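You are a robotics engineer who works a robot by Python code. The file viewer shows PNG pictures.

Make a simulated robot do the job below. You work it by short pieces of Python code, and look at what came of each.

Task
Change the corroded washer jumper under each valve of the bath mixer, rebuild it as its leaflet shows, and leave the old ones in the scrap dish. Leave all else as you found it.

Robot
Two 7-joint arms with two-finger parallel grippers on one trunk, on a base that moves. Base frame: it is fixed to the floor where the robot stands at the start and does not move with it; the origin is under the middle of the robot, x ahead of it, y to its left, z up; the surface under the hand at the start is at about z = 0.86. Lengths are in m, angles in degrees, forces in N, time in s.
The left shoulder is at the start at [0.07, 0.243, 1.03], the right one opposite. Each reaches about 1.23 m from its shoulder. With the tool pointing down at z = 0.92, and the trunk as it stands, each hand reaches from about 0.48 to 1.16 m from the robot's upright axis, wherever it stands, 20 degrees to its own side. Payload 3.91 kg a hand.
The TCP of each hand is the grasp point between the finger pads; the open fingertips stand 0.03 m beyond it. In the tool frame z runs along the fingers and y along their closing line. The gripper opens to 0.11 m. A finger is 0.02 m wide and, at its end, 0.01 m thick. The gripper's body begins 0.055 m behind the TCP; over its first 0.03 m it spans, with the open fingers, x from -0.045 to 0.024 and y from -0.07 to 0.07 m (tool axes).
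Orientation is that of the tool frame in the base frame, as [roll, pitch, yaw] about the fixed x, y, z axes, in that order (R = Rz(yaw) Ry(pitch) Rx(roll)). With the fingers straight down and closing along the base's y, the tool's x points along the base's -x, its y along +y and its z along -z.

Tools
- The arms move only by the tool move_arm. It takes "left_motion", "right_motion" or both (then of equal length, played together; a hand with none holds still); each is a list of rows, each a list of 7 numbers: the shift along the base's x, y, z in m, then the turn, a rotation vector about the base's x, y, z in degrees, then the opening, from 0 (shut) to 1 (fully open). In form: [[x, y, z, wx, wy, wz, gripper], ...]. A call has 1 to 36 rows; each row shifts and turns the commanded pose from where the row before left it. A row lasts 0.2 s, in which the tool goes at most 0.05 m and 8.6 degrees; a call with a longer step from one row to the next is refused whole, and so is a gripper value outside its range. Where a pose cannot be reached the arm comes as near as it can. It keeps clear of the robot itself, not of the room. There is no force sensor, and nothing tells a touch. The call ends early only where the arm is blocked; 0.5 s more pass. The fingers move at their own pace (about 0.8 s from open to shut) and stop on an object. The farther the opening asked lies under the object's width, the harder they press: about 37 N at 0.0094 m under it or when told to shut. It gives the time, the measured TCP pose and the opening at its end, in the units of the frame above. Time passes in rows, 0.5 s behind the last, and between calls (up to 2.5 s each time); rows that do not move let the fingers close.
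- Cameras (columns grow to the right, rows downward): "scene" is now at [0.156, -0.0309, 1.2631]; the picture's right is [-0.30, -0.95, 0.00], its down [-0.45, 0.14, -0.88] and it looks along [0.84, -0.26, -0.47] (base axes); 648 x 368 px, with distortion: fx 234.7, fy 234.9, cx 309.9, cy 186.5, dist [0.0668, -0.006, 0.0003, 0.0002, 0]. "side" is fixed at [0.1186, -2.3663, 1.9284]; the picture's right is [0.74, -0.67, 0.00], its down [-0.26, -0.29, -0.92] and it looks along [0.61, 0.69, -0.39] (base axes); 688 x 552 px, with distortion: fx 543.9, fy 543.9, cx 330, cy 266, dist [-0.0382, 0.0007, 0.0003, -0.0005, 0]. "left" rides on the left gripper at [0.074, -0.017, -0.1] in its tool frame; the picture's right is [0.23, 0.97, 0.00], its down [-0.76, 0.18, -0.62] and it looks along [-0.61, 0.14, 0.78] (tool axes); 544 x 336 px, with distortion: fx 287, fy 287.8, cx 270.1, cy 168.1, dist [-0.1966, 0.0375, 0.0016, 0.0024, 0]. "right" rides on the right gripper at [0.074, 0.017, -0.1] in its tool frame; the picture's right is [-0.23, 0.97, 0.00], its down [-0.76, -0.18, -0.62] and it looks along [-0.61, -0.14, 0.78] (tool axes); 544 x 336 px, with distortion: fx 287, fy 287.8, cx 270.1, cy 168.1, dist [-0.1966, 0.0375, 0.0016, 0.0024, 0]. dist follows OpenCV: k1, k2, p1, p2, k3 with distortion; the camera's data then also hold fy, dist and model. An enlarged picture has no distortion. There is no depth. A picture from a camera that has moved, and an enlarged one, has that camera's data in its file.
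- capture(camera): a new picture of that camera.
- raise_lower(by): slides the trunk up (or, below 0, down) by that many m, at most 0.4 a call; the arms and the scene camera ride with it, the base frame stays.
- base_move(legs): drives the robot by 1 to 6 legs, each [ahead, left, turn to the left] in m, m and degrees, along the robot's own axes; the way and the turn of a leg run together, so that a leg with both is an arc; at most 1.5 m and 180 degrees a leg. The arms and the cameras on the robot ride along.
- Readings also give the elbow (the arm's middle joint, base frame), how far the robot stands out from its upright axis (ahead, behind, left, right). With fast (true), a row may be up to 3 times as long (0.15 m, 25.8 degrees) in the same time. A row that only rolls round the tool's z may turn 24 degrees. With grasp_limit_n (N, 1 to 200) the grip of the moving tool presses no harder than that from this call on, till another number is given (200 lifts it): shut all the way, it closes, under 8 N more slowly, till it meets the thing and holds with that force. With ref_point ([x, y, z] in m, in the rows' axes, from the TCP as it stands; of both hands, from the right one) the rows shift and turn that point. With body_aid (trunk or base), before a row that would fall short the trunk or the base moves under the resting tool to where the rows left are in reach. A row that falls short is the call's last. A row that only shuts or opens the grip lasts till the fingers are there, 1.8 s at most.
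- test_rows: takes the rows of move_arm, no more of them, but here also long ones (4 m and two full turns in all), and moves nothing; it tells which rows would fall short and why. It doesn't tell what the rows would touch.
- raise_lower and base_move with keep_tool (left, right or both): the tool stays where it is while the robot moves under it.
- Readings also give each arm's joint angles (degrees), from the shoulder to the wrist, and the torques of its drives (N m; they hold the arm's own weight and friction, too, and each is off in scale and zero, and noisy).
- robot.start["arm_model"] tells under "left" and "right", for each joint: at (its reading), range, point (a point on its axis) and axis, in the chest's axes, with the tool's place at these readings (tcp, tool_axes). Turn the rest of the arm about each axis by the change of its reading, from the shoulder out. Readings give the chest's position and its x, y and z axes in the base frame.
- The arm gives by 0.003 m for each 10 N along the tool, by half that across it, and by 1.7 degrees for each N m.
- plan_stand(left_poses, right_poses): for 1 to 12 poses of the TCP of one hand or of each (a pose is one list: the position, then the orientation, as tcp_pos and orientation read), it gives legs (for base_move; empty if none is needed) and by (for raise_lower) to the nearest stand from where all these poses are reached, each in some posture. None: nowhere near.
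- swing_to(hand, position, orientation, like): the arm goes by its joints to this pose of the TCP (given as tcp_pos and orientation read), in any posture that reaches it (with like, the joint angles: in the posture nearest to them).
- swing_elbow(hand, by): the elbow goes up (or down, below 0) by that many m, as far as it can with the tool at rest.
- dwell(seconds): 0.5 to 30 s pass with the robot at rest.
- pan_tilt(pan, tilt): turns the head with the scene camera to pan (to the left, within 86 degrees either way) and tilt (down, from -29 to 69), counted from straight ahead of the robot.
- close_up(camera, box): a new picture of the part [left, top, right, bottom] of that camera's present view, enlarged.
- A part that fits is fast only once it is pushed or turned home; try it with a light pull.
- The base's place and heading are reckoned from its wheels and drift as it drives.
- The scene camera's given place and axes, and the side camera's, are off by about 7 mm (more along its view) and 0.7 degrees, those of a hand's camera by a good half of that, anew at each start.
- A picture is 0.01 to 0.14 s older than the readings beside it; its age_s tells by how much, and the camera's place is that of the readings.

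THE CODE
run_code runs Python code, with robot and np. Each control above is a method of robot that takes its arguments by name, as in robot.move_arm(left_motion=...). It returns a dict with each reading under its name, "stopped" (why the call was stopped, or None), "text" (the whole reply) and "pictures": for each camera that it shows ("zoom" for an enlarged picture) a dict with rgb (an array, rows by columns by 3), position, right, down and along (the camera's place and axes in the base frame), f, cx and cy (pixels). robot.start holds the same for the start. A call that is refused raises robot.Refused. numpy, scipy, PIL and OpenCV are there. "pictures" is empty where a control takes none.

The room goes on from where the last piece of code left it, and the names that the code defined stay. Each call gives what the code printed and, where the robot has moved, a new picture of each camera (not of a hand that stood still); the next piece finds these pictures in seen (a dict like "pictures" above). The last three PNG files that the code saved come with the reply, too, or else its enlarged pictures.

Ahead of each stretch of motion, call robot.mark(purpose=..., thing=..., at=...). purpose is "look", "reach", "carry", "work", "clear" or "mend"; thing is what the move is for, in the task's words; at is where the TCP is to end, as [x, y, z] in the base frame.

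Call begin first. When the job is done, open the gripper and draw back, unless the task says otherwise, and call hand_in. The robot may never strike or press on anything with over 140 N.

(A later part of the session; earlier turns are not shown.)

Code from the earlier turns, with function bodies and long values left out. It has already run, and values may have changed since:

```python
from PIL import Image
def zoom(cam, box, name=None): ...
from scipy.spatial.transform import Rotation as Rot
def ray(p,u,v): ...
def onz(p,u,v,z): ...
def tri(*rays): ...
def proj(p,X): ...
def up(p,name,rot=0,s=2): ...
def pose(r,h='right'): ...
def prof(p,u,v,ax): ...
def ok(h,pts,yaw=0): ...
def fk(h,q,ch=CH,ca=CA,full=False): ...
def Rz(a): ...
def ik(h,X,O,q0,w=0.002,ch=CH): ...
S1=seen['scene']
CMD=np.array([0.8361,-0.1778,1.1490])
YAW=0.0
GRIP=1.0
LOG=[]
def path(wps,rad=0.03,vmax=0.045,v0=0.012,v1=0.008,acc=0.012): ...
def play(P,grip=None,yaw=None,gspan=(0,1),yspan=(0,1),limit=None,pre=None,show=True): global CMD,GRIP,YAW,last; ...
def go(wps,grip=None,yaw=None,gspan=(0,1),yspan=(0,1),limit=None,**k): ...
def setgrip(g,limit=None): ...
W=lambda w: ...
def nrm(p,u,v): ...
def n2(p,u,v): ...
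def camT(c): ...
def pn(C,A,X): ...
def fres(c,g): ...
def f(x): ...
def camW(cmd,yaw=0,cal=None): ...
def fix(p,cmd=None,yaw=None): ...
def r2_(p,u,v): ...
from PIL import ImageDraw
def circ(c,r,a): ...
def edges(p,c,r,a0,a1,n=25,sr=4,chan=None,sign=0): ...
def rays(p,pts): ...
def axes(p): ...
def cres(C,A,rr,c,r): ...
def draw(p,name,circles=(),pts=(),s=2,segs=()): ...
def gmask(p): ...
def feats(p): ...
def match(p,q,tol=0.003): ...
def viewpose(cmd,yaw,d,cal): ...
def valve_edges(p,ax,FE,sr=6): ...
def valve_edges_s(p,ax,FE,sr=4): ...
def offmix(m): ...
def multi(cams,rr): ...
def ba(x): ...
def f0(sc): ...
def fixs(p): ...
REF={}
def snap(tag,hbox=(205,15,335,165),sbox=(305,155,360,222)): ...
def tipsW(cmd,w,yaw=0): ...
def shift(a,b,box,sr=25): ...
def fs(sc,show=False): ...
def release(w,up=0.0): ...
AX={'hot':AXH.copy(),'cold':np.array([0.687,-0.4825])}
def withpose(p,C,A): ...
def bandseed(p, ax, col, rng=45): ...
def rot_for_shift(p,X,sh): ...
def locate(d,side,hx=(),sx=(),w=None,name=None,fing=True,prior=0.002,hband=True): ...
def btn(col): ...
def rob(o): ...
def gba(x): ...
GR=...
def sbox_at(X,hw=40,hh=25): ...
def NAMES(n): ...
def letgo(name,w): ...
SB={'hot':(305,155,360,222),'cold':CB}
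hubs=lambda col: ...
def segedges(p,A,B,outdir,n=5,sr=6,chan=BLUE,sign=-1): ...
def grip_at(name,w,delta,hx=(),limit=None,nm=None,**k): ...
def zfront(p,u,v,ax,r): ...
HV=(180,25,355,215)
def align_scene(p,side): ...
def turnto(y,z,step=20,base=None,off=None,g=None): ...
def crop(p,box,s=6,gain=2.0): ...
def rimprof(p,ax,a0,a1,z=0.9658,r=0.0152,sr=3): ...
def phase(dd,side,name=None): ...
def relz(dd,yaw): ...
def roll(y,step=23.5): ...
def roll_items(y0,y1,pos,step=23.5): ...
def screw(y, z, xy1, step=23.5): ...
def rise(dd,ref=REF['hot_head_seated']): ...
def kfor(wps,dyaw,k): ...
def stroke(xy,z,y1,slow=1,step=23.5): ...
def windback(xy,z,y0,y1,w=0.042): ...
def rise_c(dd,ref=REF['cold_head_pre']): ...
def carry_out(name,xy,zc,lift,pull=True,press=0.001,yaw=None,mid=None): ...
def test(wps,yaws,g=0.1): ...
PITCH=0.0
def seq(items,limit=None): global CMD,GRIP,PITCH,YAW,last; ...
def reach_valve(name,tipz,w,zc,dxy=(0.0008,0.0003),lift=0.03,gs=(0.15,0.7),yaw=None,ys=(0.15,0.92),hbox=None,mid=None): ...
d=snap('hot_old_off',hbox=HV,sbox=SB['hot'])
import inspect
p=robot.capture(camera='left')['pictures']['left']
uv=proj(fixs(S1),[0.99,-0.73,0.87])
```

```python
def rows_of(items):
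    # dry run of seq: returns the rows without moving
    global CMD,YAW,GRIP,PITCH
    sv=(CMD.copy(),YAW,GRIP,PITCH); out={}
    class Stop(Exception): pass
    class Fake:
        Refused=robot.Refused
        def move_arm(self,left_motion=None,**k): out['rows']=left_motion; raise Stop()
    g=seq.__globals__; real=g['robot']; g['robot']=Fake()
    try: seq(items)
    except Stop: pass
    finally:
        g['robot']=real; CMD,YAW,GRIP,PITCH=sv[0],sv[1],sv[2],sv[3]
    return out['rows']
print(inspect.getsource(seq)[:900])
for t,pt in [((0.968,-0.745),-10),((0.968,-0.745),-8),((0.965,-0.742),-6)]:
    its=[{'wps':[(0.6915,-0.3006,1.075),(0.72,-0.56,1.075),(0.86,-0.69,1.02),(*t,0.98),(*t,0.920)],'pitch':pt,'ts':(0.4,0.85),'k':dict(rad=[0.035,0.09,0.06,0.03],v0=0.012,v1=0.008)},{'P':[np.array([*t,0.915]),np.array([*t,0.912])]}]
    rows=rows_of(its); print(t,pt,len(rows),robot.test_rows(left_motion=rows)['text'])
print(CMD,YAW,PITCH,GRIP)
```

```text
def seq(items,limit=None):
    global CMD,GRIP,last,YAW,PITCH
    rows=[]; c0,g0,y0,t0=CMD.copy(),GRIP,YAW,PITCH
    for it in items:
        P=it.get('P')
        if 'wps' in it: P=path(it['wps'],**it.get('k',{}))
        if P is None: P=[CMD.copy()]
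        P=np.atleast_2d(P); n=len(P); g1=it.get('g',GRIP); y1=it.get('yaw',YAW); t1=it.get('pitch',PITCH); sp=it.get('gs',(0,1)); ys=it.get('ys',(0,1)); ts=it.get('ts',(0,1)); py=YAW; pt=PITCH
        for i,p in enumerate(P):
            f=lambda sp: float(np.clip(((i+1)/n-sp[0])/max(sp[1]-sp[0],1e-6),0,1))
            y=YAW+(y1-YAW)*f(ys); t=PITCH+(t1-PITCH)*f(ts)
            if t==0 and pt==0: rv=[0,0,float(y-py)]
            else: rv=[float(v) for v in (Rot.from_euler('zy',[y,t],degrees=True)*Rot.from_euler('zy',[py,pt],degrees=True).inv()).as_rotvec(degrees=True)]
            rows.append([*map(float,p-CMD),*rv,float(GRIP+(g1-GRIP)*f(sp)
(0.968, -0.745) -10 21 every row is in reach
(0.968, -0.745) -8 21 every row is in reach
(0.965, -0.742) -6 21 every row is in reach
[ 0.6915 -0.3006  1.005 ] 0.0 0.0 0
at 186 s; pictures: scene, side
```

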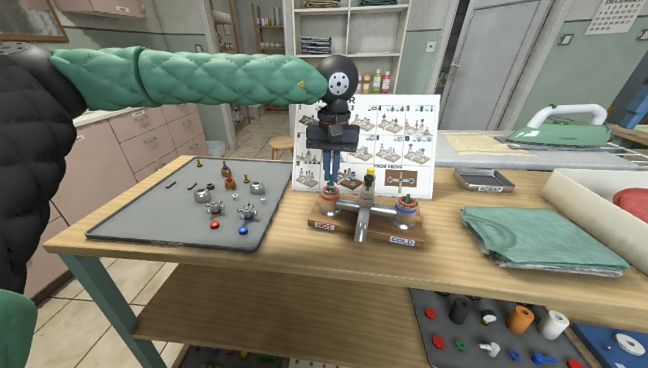

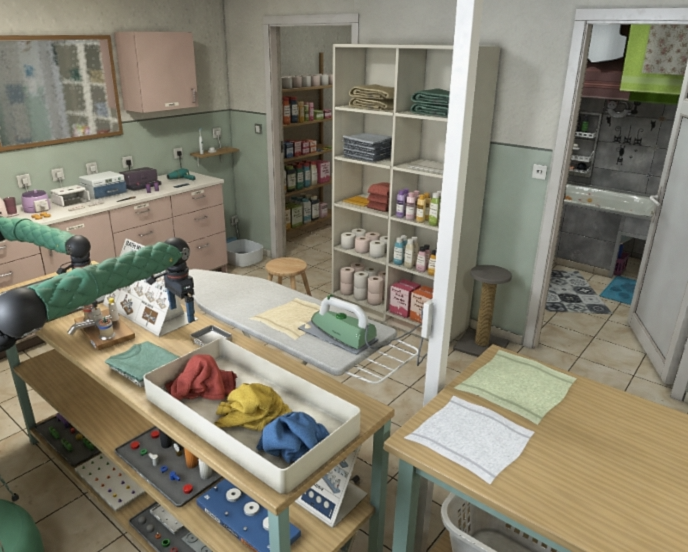

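```python
t=(0.968,-0.745)
robot.mark(purpose='carry',thing=NAMES('hot_old'),at=[*t,0.912])
seq([{'wps':[(0.6915,-0.3006,1.08),(0.72,-0.56,1.08),(0.86,-0.69,1.02),(*t,0.98),(*t,0.918)],'pitch':-8,'ts':(0.4,0.85),'k':dict(rad=[0.035,0.09,0.06,0.03],v0=0.012,v1=0.006)}])
uv=proj(fixs(S1),[0.99,-0.73,0.88]); DB=[uv[0]-45,uv[1]-32,uv[0]+45,uv[1]+22]
dz0=zoom('scene',DB,'dish.png'); hz0=zoom('left',[130,0,430,200],'dishh.png')
```

```text
t 190.3 n 19 cmd [ 0.968 -0.745  0.918] read-cmd mm [ 0.3 -0.7  0.4] [179.6, 7.7, -179.6] w 0.0067 stop None 
   q [100.9, -17.1, -102.9, 37.2, -77.6, 83.8, -126.5] tq [54.28, 4.92, 12.76, -4.52, -0.58, -0.14, 0.04] trunk [-0.475, 0.465]
at 190 s; pictures: scene, left, side, dish.png, dishh.png
```

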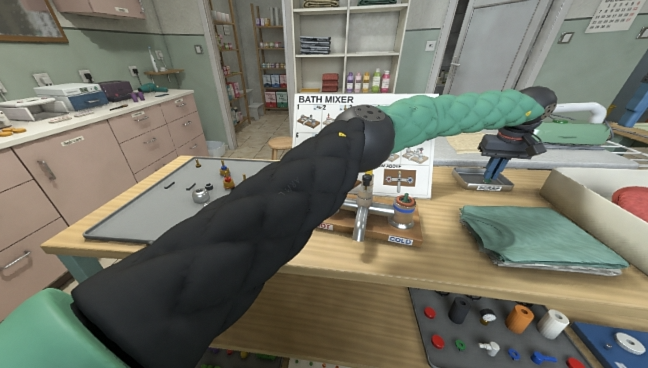

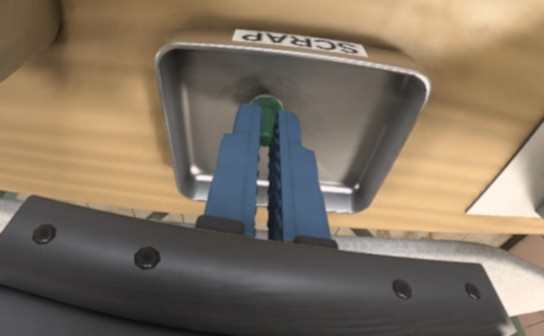

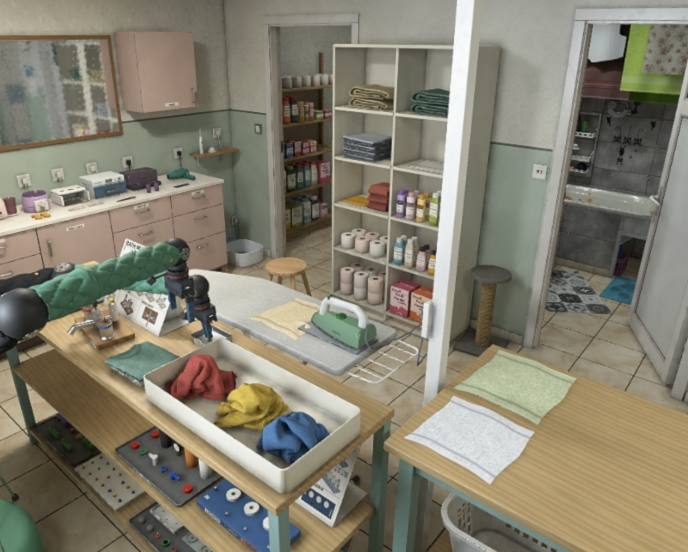

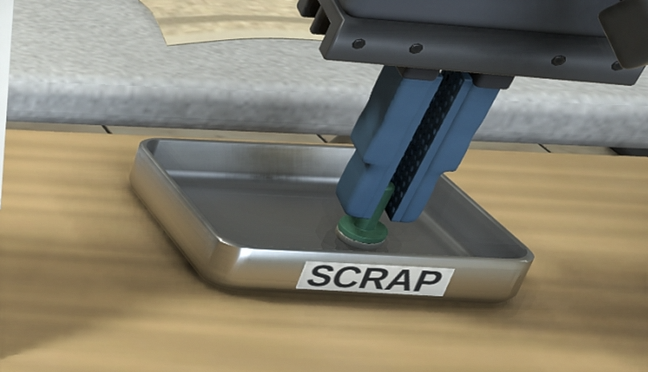

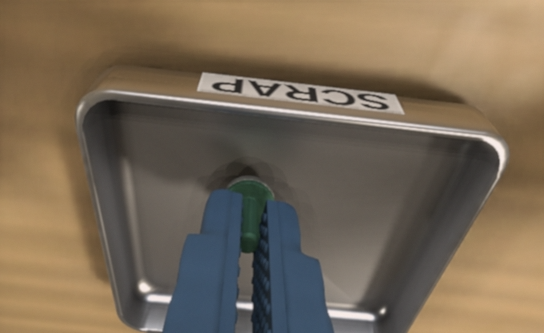

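```python
d=REF['hot_old_off']; up(d['s'],'a.png'); up(d['h'],'b.png')
print(d.keys(), d['cmd'], d.get('tip'))
print(GR.keys(), GR.get('hot_old'))
```

```text
dict_keys(['full', 'h', 's', 'cmd', 'w', 'H', 'S', 'tip', 'dev', 'Rm']) [ 0.6915 -0.3006  1.005 ] [ 0.6905 -0.3017  0.9761]
dict_keys(['hot_button', 'cold_button', 'hot_handle', 'cold_handle', 'hot_sleeve', 'cold_sleeve', 'hot_shroud', 'cold_shroud', 'hot_head', 'cold_head']) None
at 190 s; pictures: a.png, b.png
```

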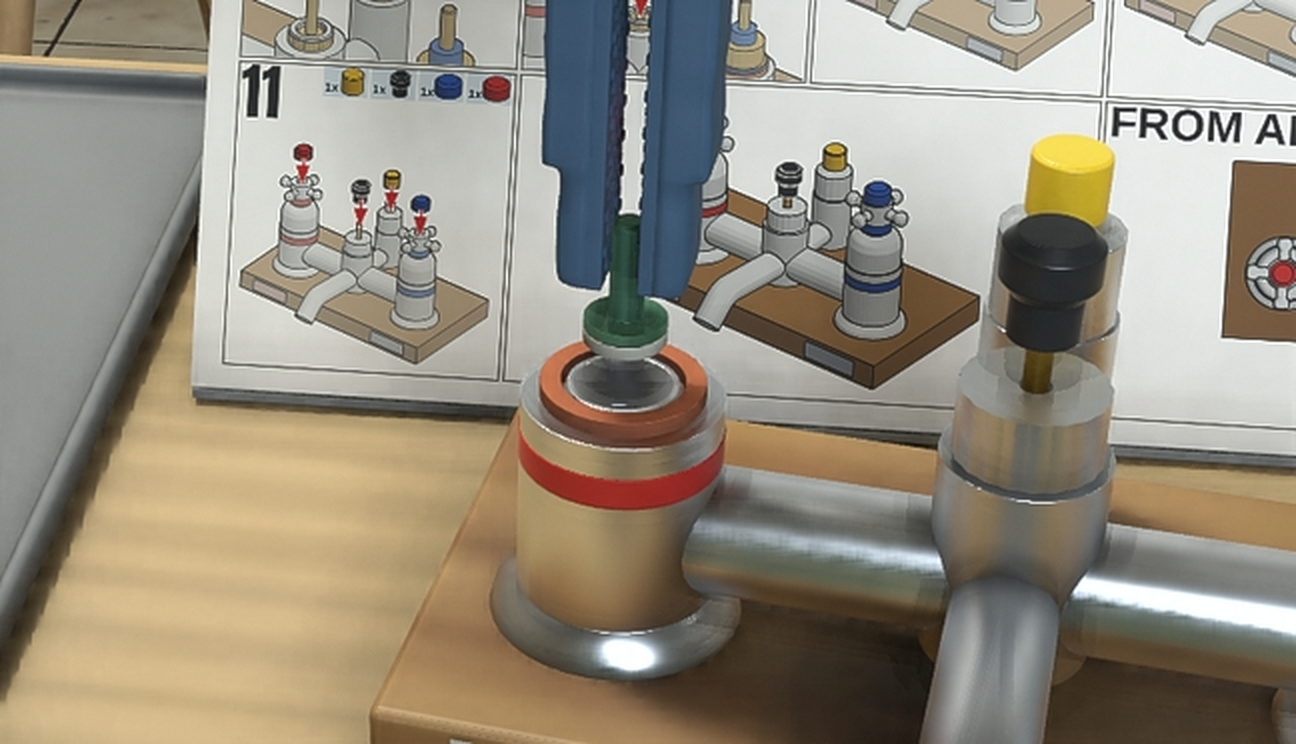

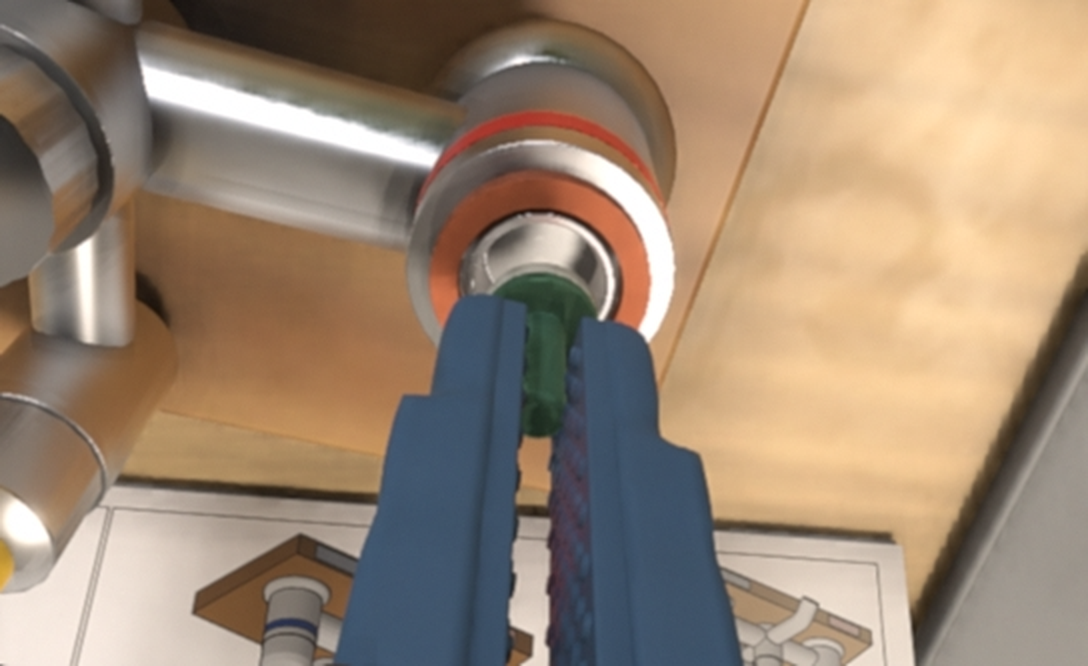

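```python
seq([{'P':[np.array([*t,0.9145]),np.array([*t,0.912])]}])
dz1=zoom('scene',DB,'dish0.png')
robot.mark(purpose='clear',thing=NAMES('hot_old'),at=list(CMD))
seq([{'g':W(0.022)}])
dz2=zoom('scene',DB,'dish.png'); hz2=zoom('left',[130,0,430,200],'dishh.png')
```

```text
t 190.9 n 2 cmd [ 0.968 -0.745  0.912] read-cmd mm [-0.4 -0.3  1. ] [179.7, 7.7, -179.6] w 0.0067 stop None 
   q [100.6, -17.0, -103.0, 37.4, -77.7, 83.4, -126.3] tq [53.78, 4.28, 11.41, -5.33, -0.4, -0.06, 0.14] trunk [-0.475, 0.465]
t 191.5 n 1 cmd [ 0.968 -0.745  0.912] read-cmd mm [ 0.5  0.2 -0.4] [179.6, 7.6, -179.6] w 0.0223 stop None 
   q [100.5, -17.2, -103.0, 37.1, -77.7, 83.5, -126.5] tq [55.99, 4.52, 10.99, -3.95, -0.56, -0.05, -0.06] trunk [-0.475, 0.465]
at 192 s; pictures: scene, left, side, dish0.png, dish.png, dishh.png
```

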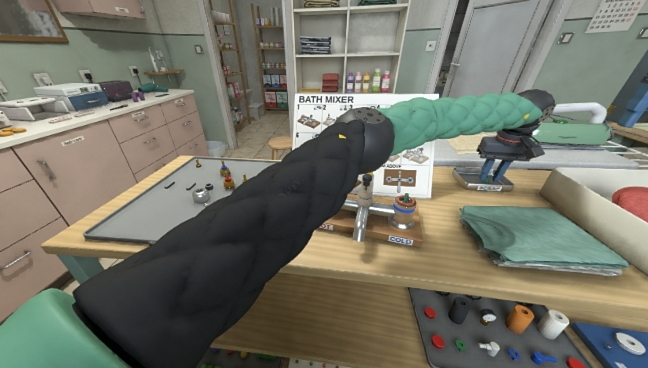

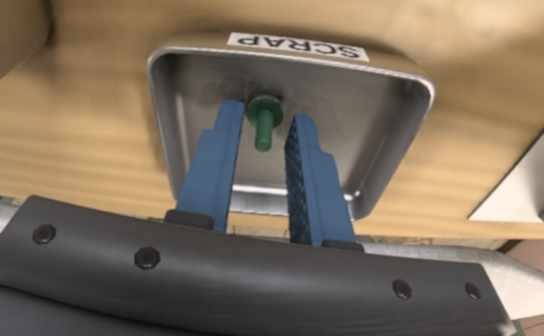

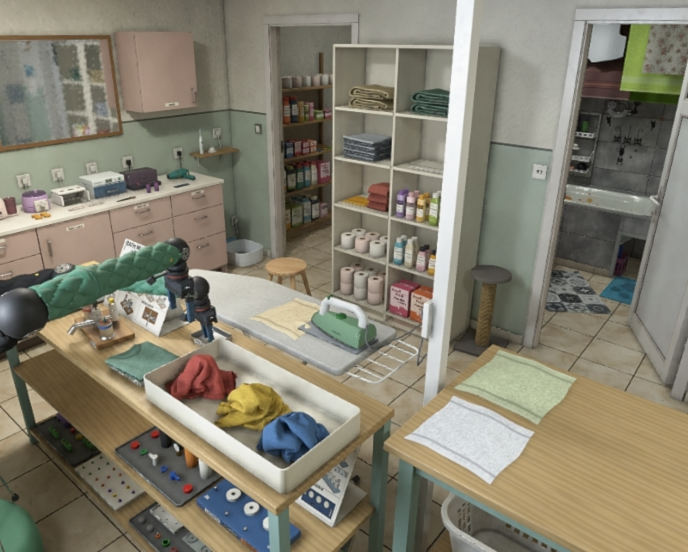

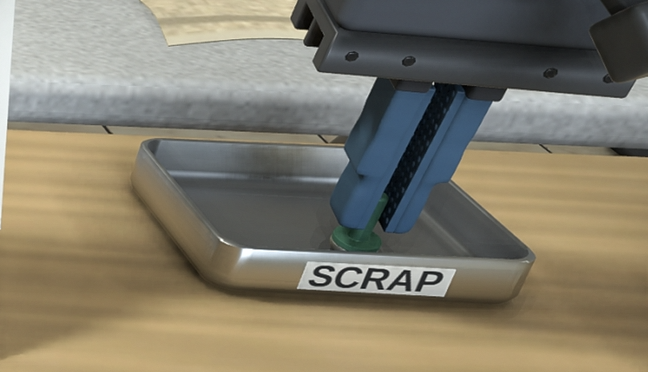

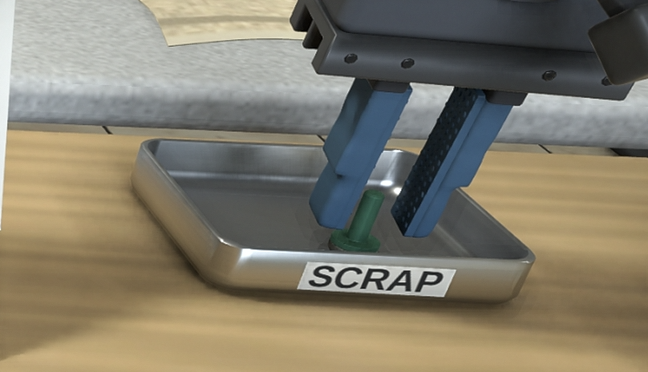

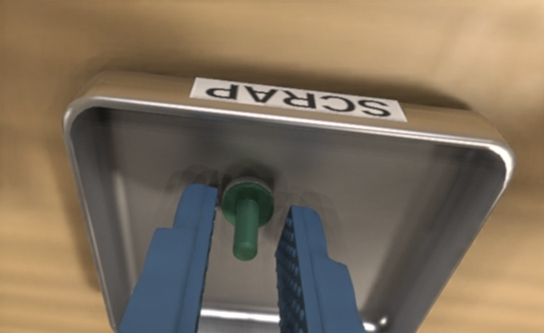

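```python
c=CMD.copy(); tc=(0.6885,-0.4820); z=0.9815
robot.mark(purpose='reach',thing=NAMES('cold_old'),at=[*tc,z])
seq([{'wps':[c+[-0.009,0,0.065],(0.86,-0.69,1.01),(0.70,-0.53,1.045),(*tc,1.04),(*tc,z)],'pitch':0,'ts':(0.2,0.6),'k':dict(rad=[0.03,0.06,0.04,0.025],v1=0.005)},{'P':[np.array([*tc,z])]}])
d=snap('cold_old_pre',hbox=HV,sbox=SB['cold']); locate(d,'cold',name=('a.png','b.png'))
print(REF['hot_old_seated']['tip'],REF['hot_old_seated']['cmd'])
```

```text
t 195.1 n 16 cmd [ 0.6885 -0.482   0.9815] read-cmd mm [-1.7  2.  -0.6] [179.9, -0.1, -179.5] w 0.0223 stop None 
   q [112.4, 23.4, -98.9, 108.4, -70.9, 83.9, -97.3] tq [44.24, -2.55, 17.67, -5.55, -0.49, 0.14, 0.04] trunk [-0.475, 0.465]
tip-axis mm [1.   1.39] tip z 0.9517 dev mm [2.72 1.09 0.19] rot [-0.01 -0.06  0.01] rms 0.46 nf [5, 5]
[ 0.6914 -0.3011  0.9522] [ 0.6915 -0.3006  0.981 ]
at 195 s; pictures: scene, left, side, a.png, b.png
```

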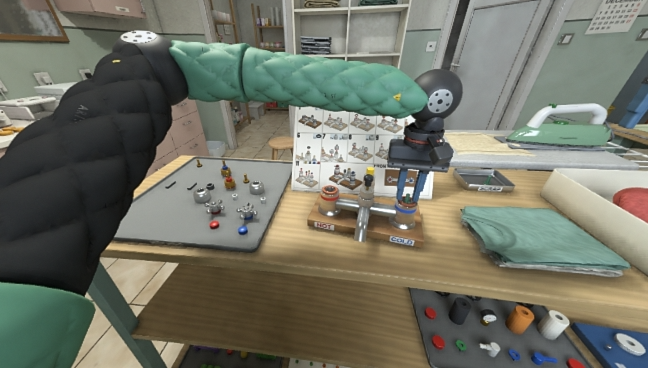

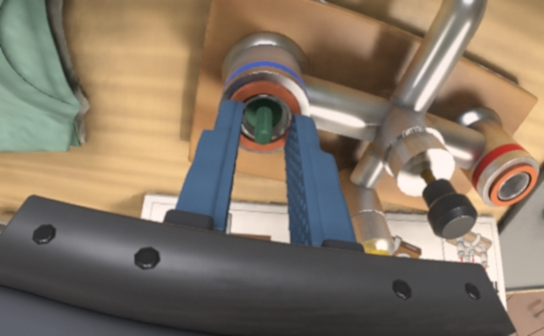

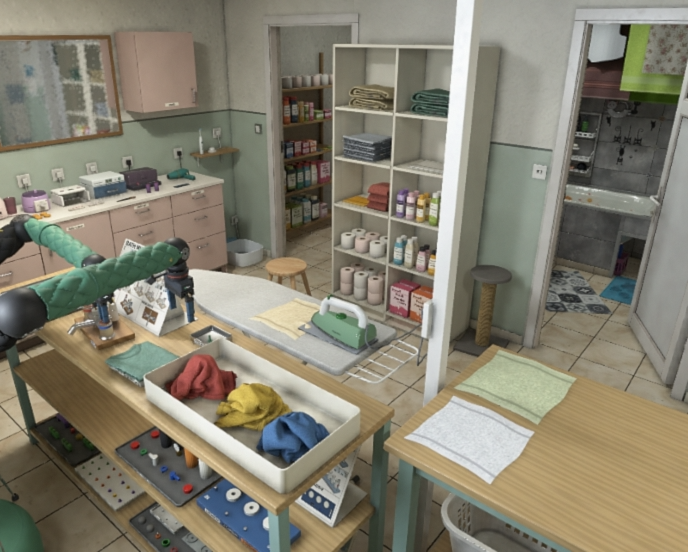

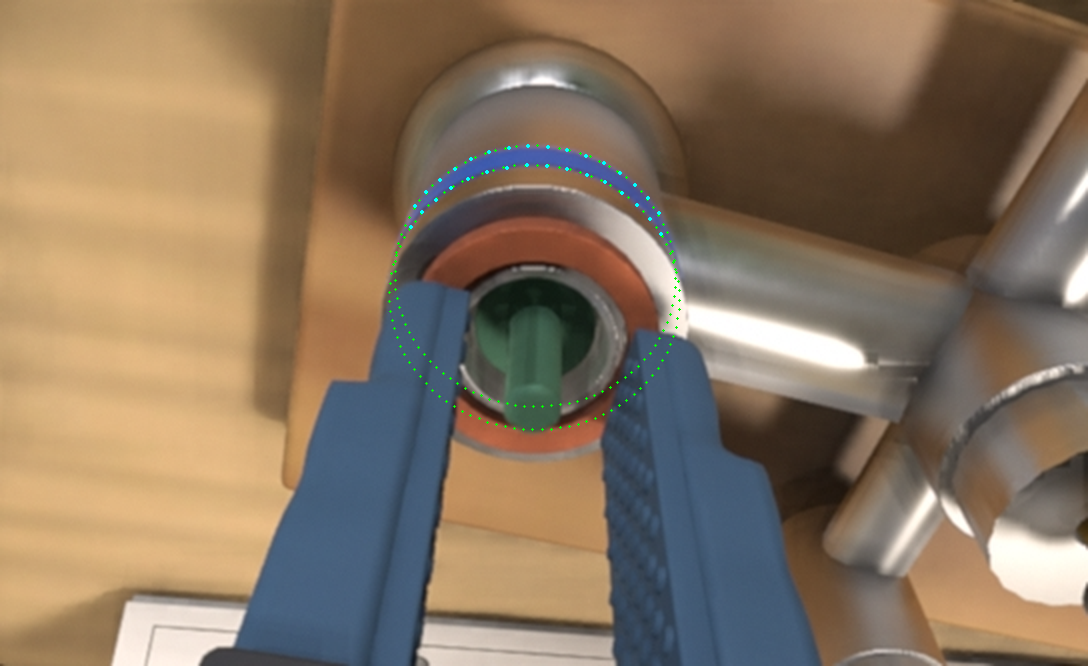

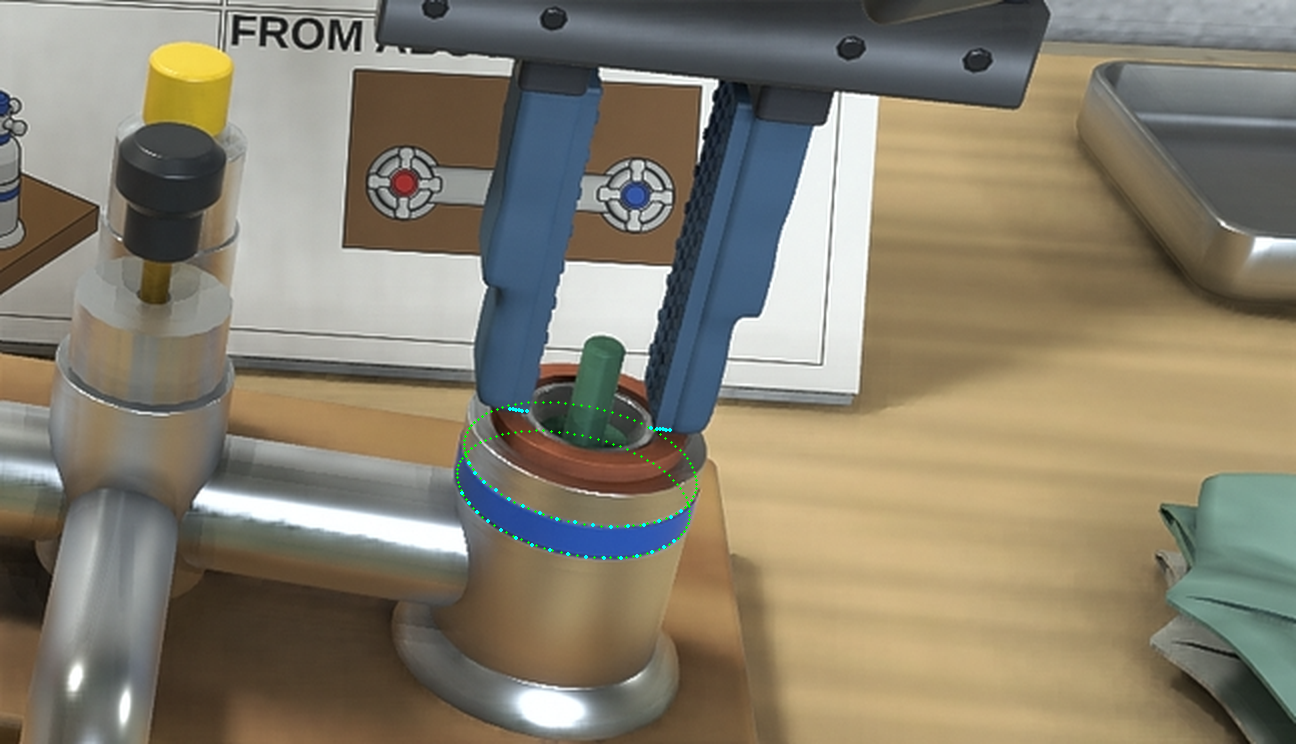

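```python
d=grip_at('cold_old',0.018,np.array([-0.0006,-0.0012,0.0]),nm=('a.png','b.png'))
```

```text
t 196.0 n 3 cmd [ 0.6879 -0.4832  0.9815] read-cmd mm [-0.1  0.8 -0.2] [179.6, -0.2, -179.5] w 0.0063 stop None 
   q [112.4, 23.2, -98.9, 108.2, -70.7, 84.1, -97.3] tq [44.58, -0.2, 16.96, -5.24, -0.44, 0.3, 0.01] trunk [-0.475, 0.465]
tip-axis mm [ 1.23 -0.51] tip z 0.9515 dev mm [3.55 0.39 0.04] rot [ 0.   -0.04  0.  ] rms 0.44 nf [5, 5]
at 196 s; pictures: scene, left, side, a.png, b.png
```

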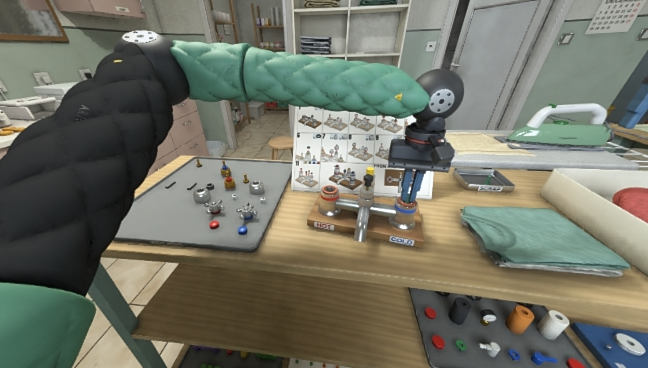

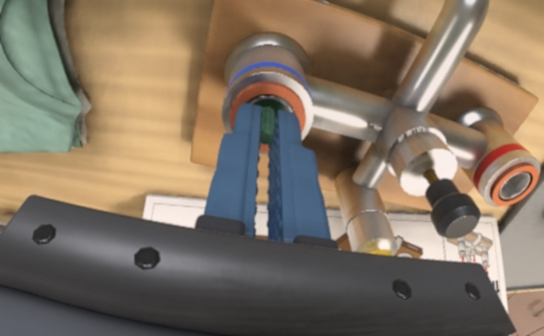

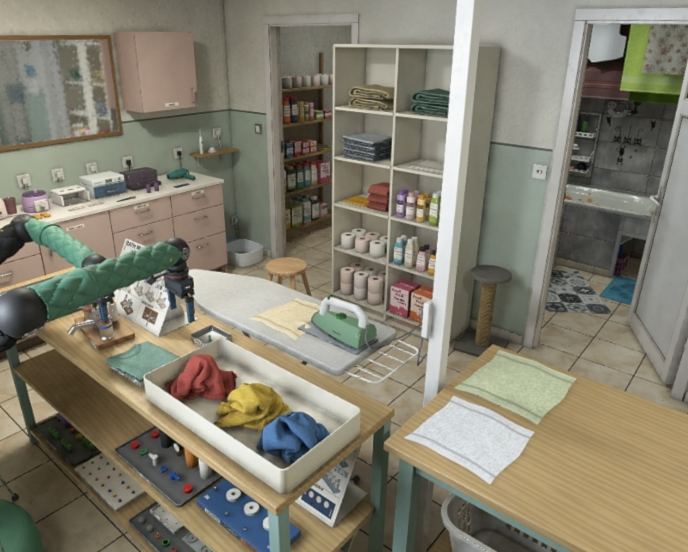

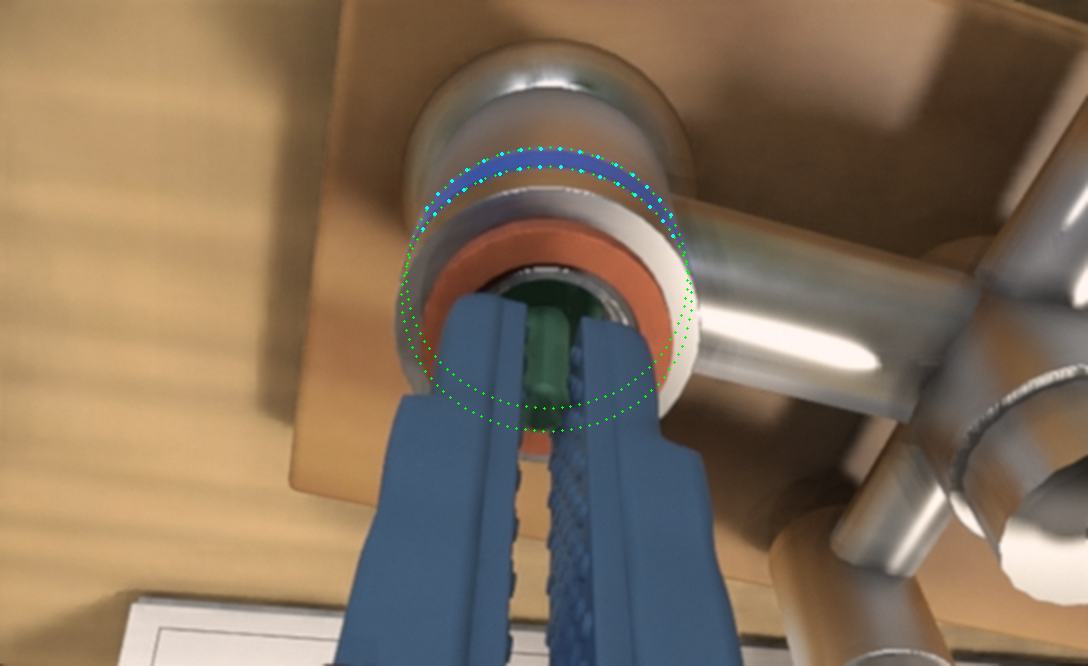

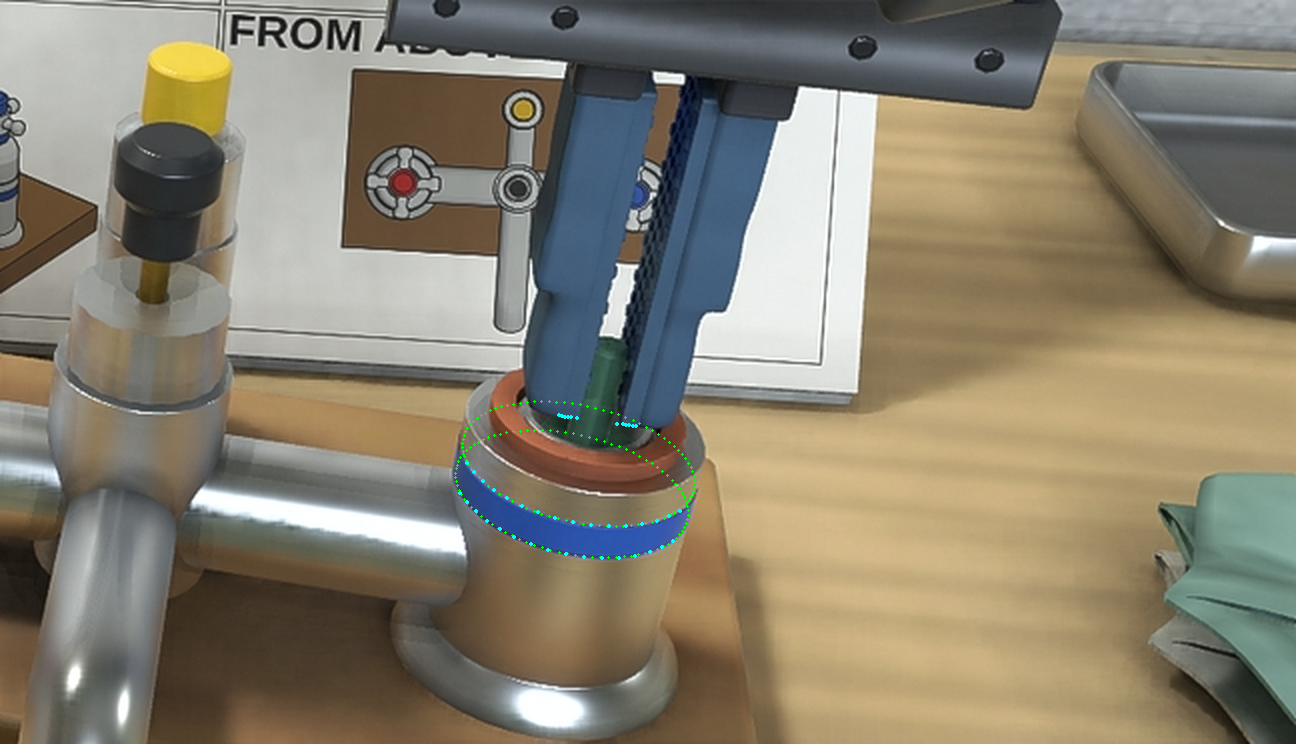

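```python
t=(0.967,-0.711); c=CMD.copy()
robot.mark(purpose='carry',thing=NAMES('cold_old'),at=[*t,0.9125])
its=[{'P':[c+[0,0,dz] for dz in (0.003,0.009,0.019)]},
     {'wps':[(c[0],c[1],1.04),(0.86,-0.69,1.015),(*t,0.98),(*t,0.919)],'pitch':-8,'ts':(0.25,0.8),'k':dict(rad=[0.025,0.07,0.03],v0=0.014,v1=0.008)},
     {'P':[np.array([*t,0.915]),np.array([*t,0.9125])]}]
seq(its)
dz1=zoom('scene',DB,'dish.png'); hz2=zoom('left',[130,0,430,200],'dishh.png')
```

```text
t 200.3 n 19 cmd [ 0.967  -0.711   0.9125] read-cmd mm [ 1.  -1.9  0.9] [179.8, 7.8, -179.5] w 0.0063 stop None 
   q [101.2, -12.0, -102.7, 44.9, -78.5, 82.5, -123.9] tq [55.73, 2.86, 14.01, -4.99, -0.55, 0.01, -0.09] trunk [-0.475, 0.465]
at 200 s; pictures: scene, left, side, dish.png, dishh.png
```

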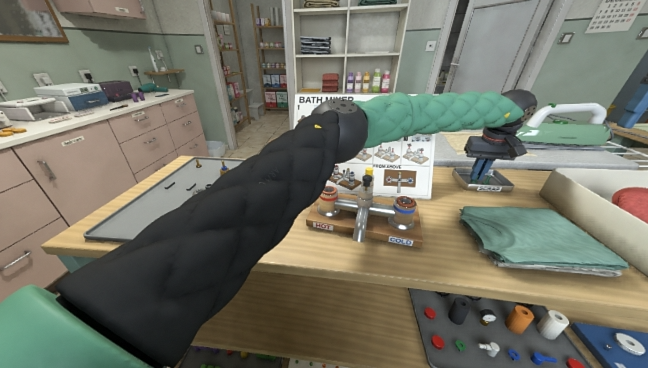

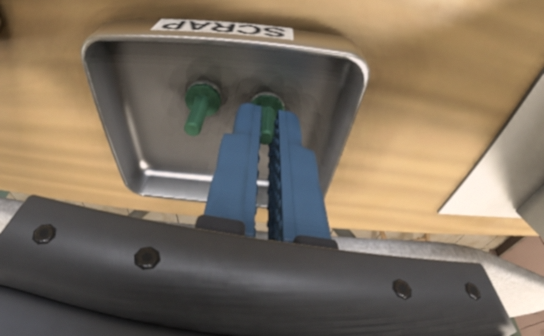

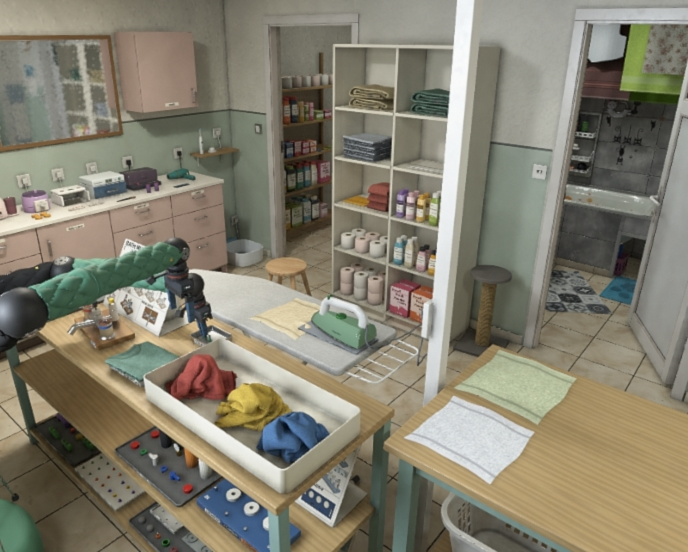

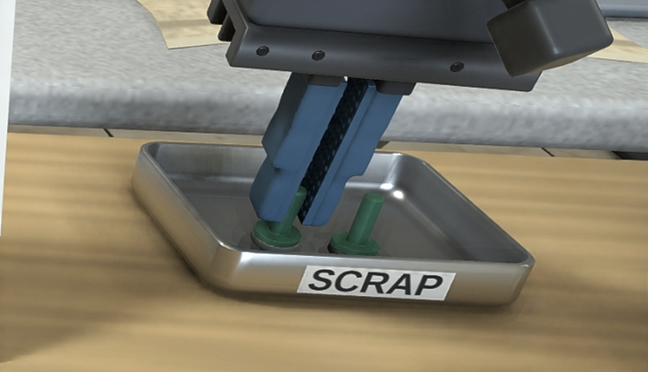

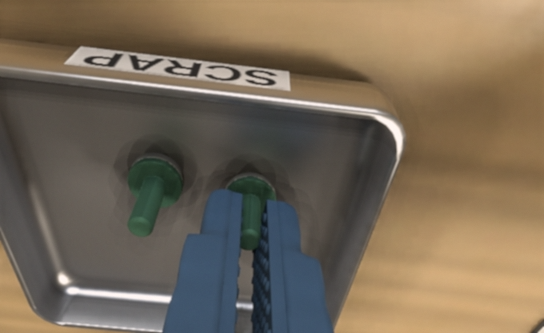

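```python
robot.mark(purpose='clear',thing=NAMES('cold_old'),at=list(CMD))
seq([{'g':W(0.022)}])
dz2=zoom('scene',DB,'dish.png')
J={'j2':np.array([0.803,0.006]),'j1':np.array([0.866,0.236])}
tiles=[];info=[]
for j,xy in J.items():
    for k,dd in REF.items():
        if not k.endswith('_left'): continue
        p=dd['full']; uv=proj(p,[*xy,0.878]); X=np.array([*xy,0.878])-p['position']
        if X@p['along']>0 and 25<uv[0]<520 and 25<uv[1]<200 and np.arccos(X@p['along']/np.linalg.norm(X))<0.95:
            b=(int(uv[0])-24,int(uv[1])-24,int(uv[0])+24,int(uv[1])+24); im=Image.fromarray(crop(p,b,6,1.2)); dr=ImageDraw.Draw(im)
            for q in np.r_[proj(p,circ((*xy,0.8695),0.0095,np.arange(0,360,20))),proj(p,circ((*xy,0.894),0.004,np.arange(0,360,40)))]:
                x,y=(q-b[:2]+.5)*6; dr.ellipse([x-1.5,y-1.5,x+1.5,y+1.5],fill=(0,255,0))
            dr.text((2,2),j+' '+k,fill=(255,0,0)); tiles.append(np.array(im)); info.append((j,k,b))
while len(tiles)%4: tiles.append(np.zeros_like(tiles[0]))
Image.fromarray(np.vstack([np.hstack(tiles[i:i+4]) for i in range(0,len(tiles),4)])).save('a.png'); print(info)
```

```text
t 200.8 n 1 cmd [ 0.967  -0.711   0.9125] read-cmd mm [ 1.1 -1.6  1.2] [179.8, 7.8, -179.6] w 0.0222 stop None 
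   q [101.2, -12.0, -102.7, 44.8, -78.5, 82.7, -123.9] tq [55.2, 3.99, 12.3, -4.08, -0.21, -0.16, 0.11] trunk [-0.475, 0.465]
[('j2', 'hot_head_left', (149, 25, 197, 73))]
at 201 s; pictures: scene, left, side, dish.png, a.png
```

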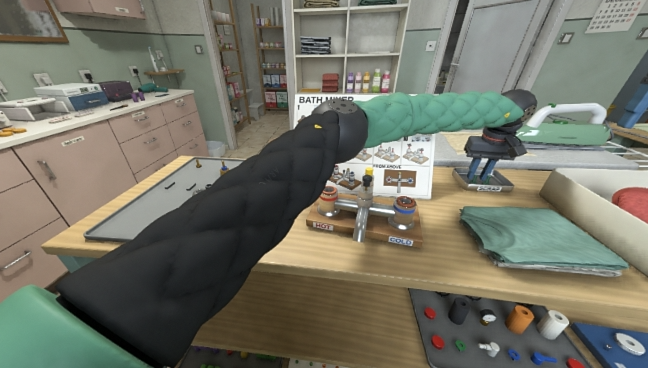

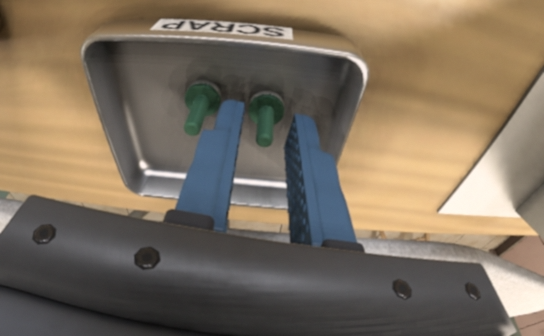

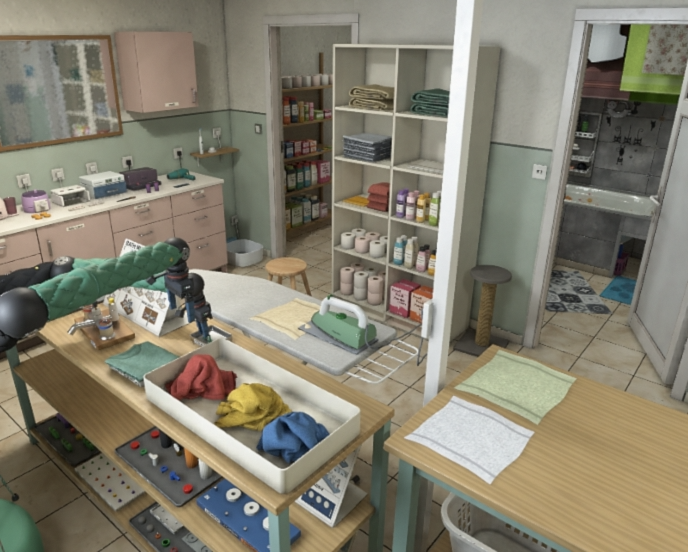

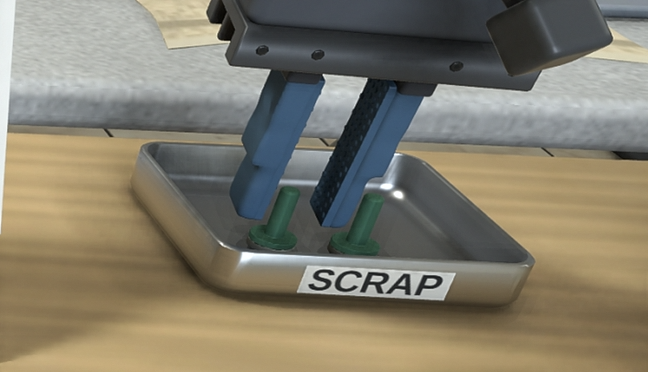

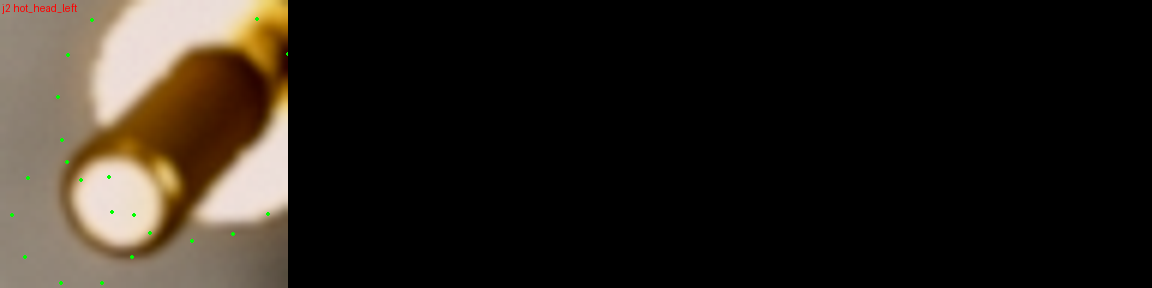

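```python
p=REF['hot_head_left']['full']
print(onz(p,118/6+149-.5,200/6+25-.5,0.894), onz(p,118/6+149-.5,200/6+25-.5,0.892))
up(p,'a.png'); up(REF['cold_head_left']['full'],'b.png')
c=CMD.copy(); t=(0.8035,0.008)
its=[{'wps':[c+[-0.009,0,0.065],(0.86,-0.69,1.01),(0.70,-0.53,1.065),(0.70,-0.22,1.065),(0.79,-0.01,1.02),(*t,0.98),(*t,0.911)],'pitch':0,'ts':(0.1,0.35),'k':dict(rad=[0.03,0.06,0.1,0.1,0.04,0.02],v1=0.005,vmax=0.049)},{'P':[np.array([*t,0.911])]}]
rows=rows_of(its); print(len(rows),robot.test_rows(left_motion=rows)['text'])
print((c+np.cumsum(np.array(rows)[:,:3],0)).round(3))
```

```text
[0.8003 0.0039 0.894 ] [0.8009 0.0046 0.892 ]
26 every row is in reach
[[ 0.965 -0.711  0.924]
 [ 0.962 -0.711  0.948]
 [ 0.946 -0.708  0.978]
 [ 0.903 -0.699  0.996]
 [ 0.86  -0.681  1.01 ]
 [ 0.823 -0.653  1.023]
 [ 0.79  -0.62   1.034]
 [ 0.757 -0.586  1.045]
 [ 0.729 -0.547  1.055]
 [ 0.711 -0.503  1.061]
 [ 0.701 -0.456  1.065]
 [ 0.7   -0.408  1.065]
 [ 0.7   -0.359  1.065]
 [ 0.7   -0.311  1.065]
 [ 0.703 -0.262  1.063]
 [ 0.711 -0.215  1.059]
 [ 0.724 -0.168  1.053]
 [ 0.741 -0.124  1.044]
 [ 0.76  -0.08   1.035]
 [ 0.779 -0.036  1.025]
 [ 0.797 -0.001  1.   ]
 [ 0.803  0.008  0.961]
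 [ 0.804  0.008  0.933]
 [ 0.804  0.008  0.916]
 [ 0.804  0.008  0.911]
 [ 0.804  0.008  0.911]]
at 201 s; pictures: scene, side, a.png, b.png
```

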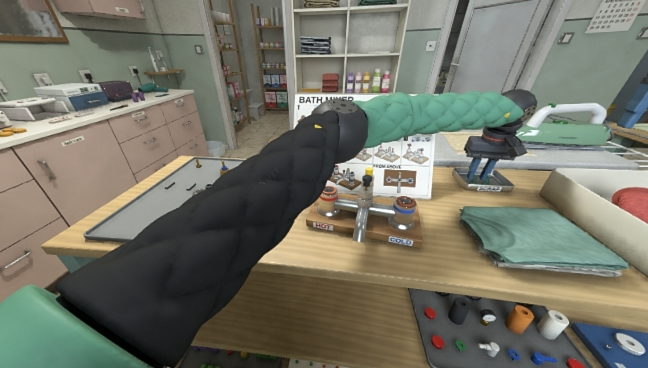

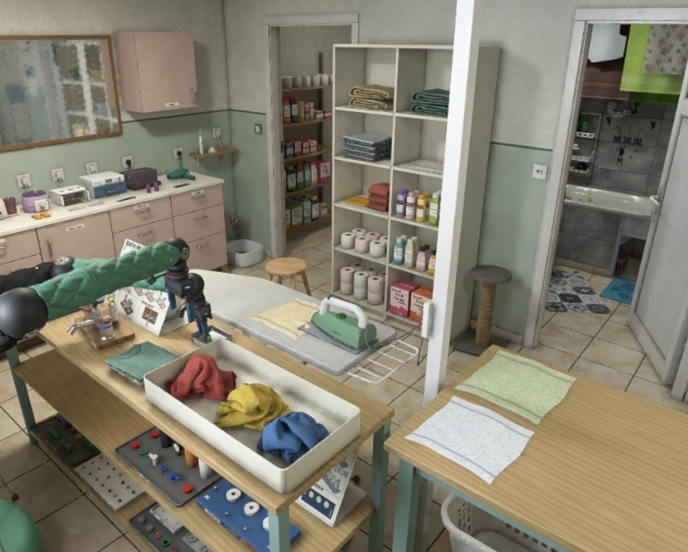

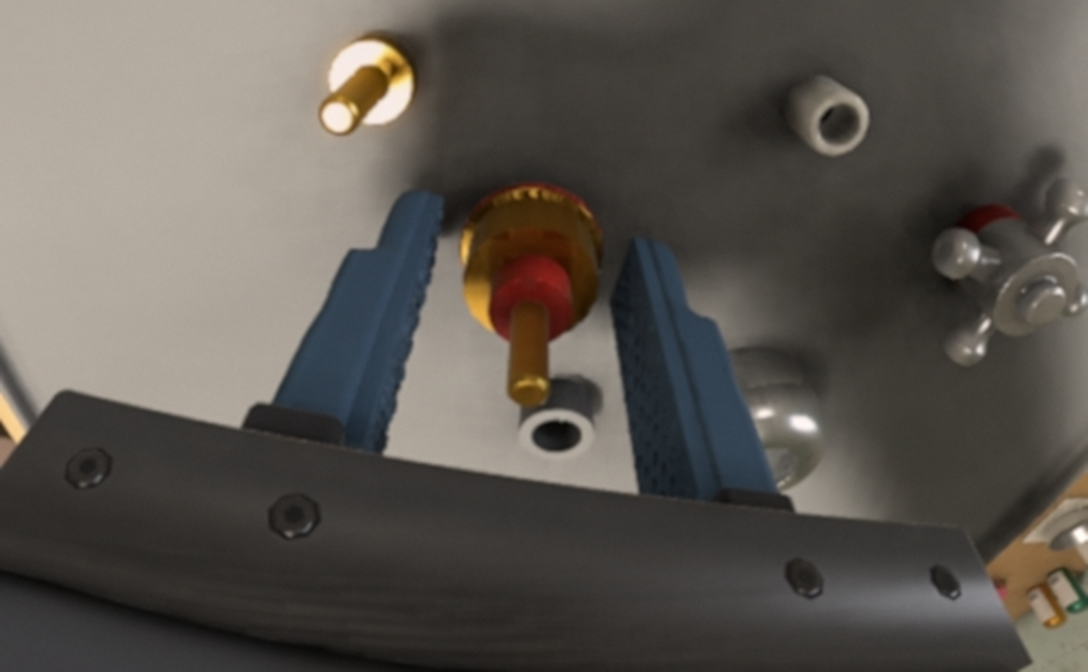

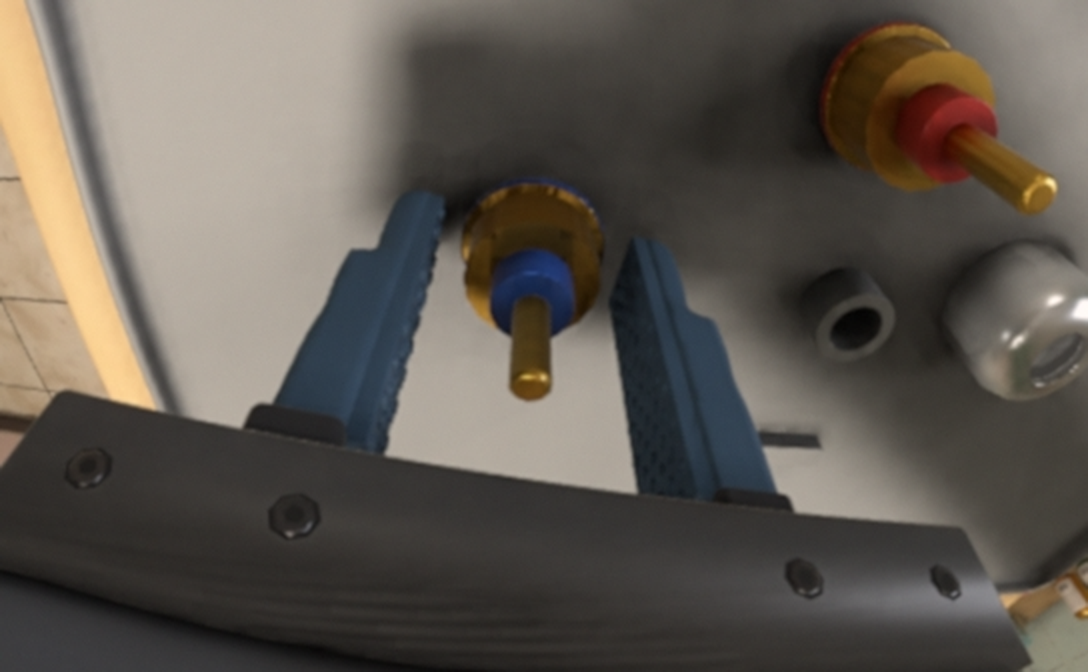

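```python
c=CMD.copy(); t=(0.8007,0.0045); z=0.9122
robot.mark(purpose='reach',thing=NAMES('hot_new'),at=[*t,z])
seq([{'wps':[c+[-0.009,0,0.065],(0.86,-0.69,1.01),(0.70,-0.53,1.065),(0.70,-0.22,1.065),(0.79,-0.012,1.025),(*t,0.985),(*t,z)],'pitch':0,'ts':(0.1,0.35),'g':W(0.024),'k':dict(rad=[0.03,0.06,0.1,0.1,0.04,0.02],v1=0.005,vmax=0.048,acc=0.010)},{'P':[np.array([*t,z])]}])
d=snap('hot_new_pre',hbox=HV,sbox=sbox_at(CMD-[0,0,.025])); up(d['h'],'a.png'); up(d['s'],'b.png')
```

```text
t 207.1 n 27 cmd [0.8007 0.0045 0.9122] read-cmd mm [-0.3  2.4  2.2] [-180.0, 0.2, -179.7] w 0.0237 stop None 
   q [107.4, 61.7, -104.2, 101.4, -82.1, 89.1, -141.4] tq [38.52, -12.13, 21.0, -2.45, -0.5, 0.04, 0.09] trunk [-0.475, 0.465]
at 207 s; pictures: scene, left, side, a.png, b.png
```

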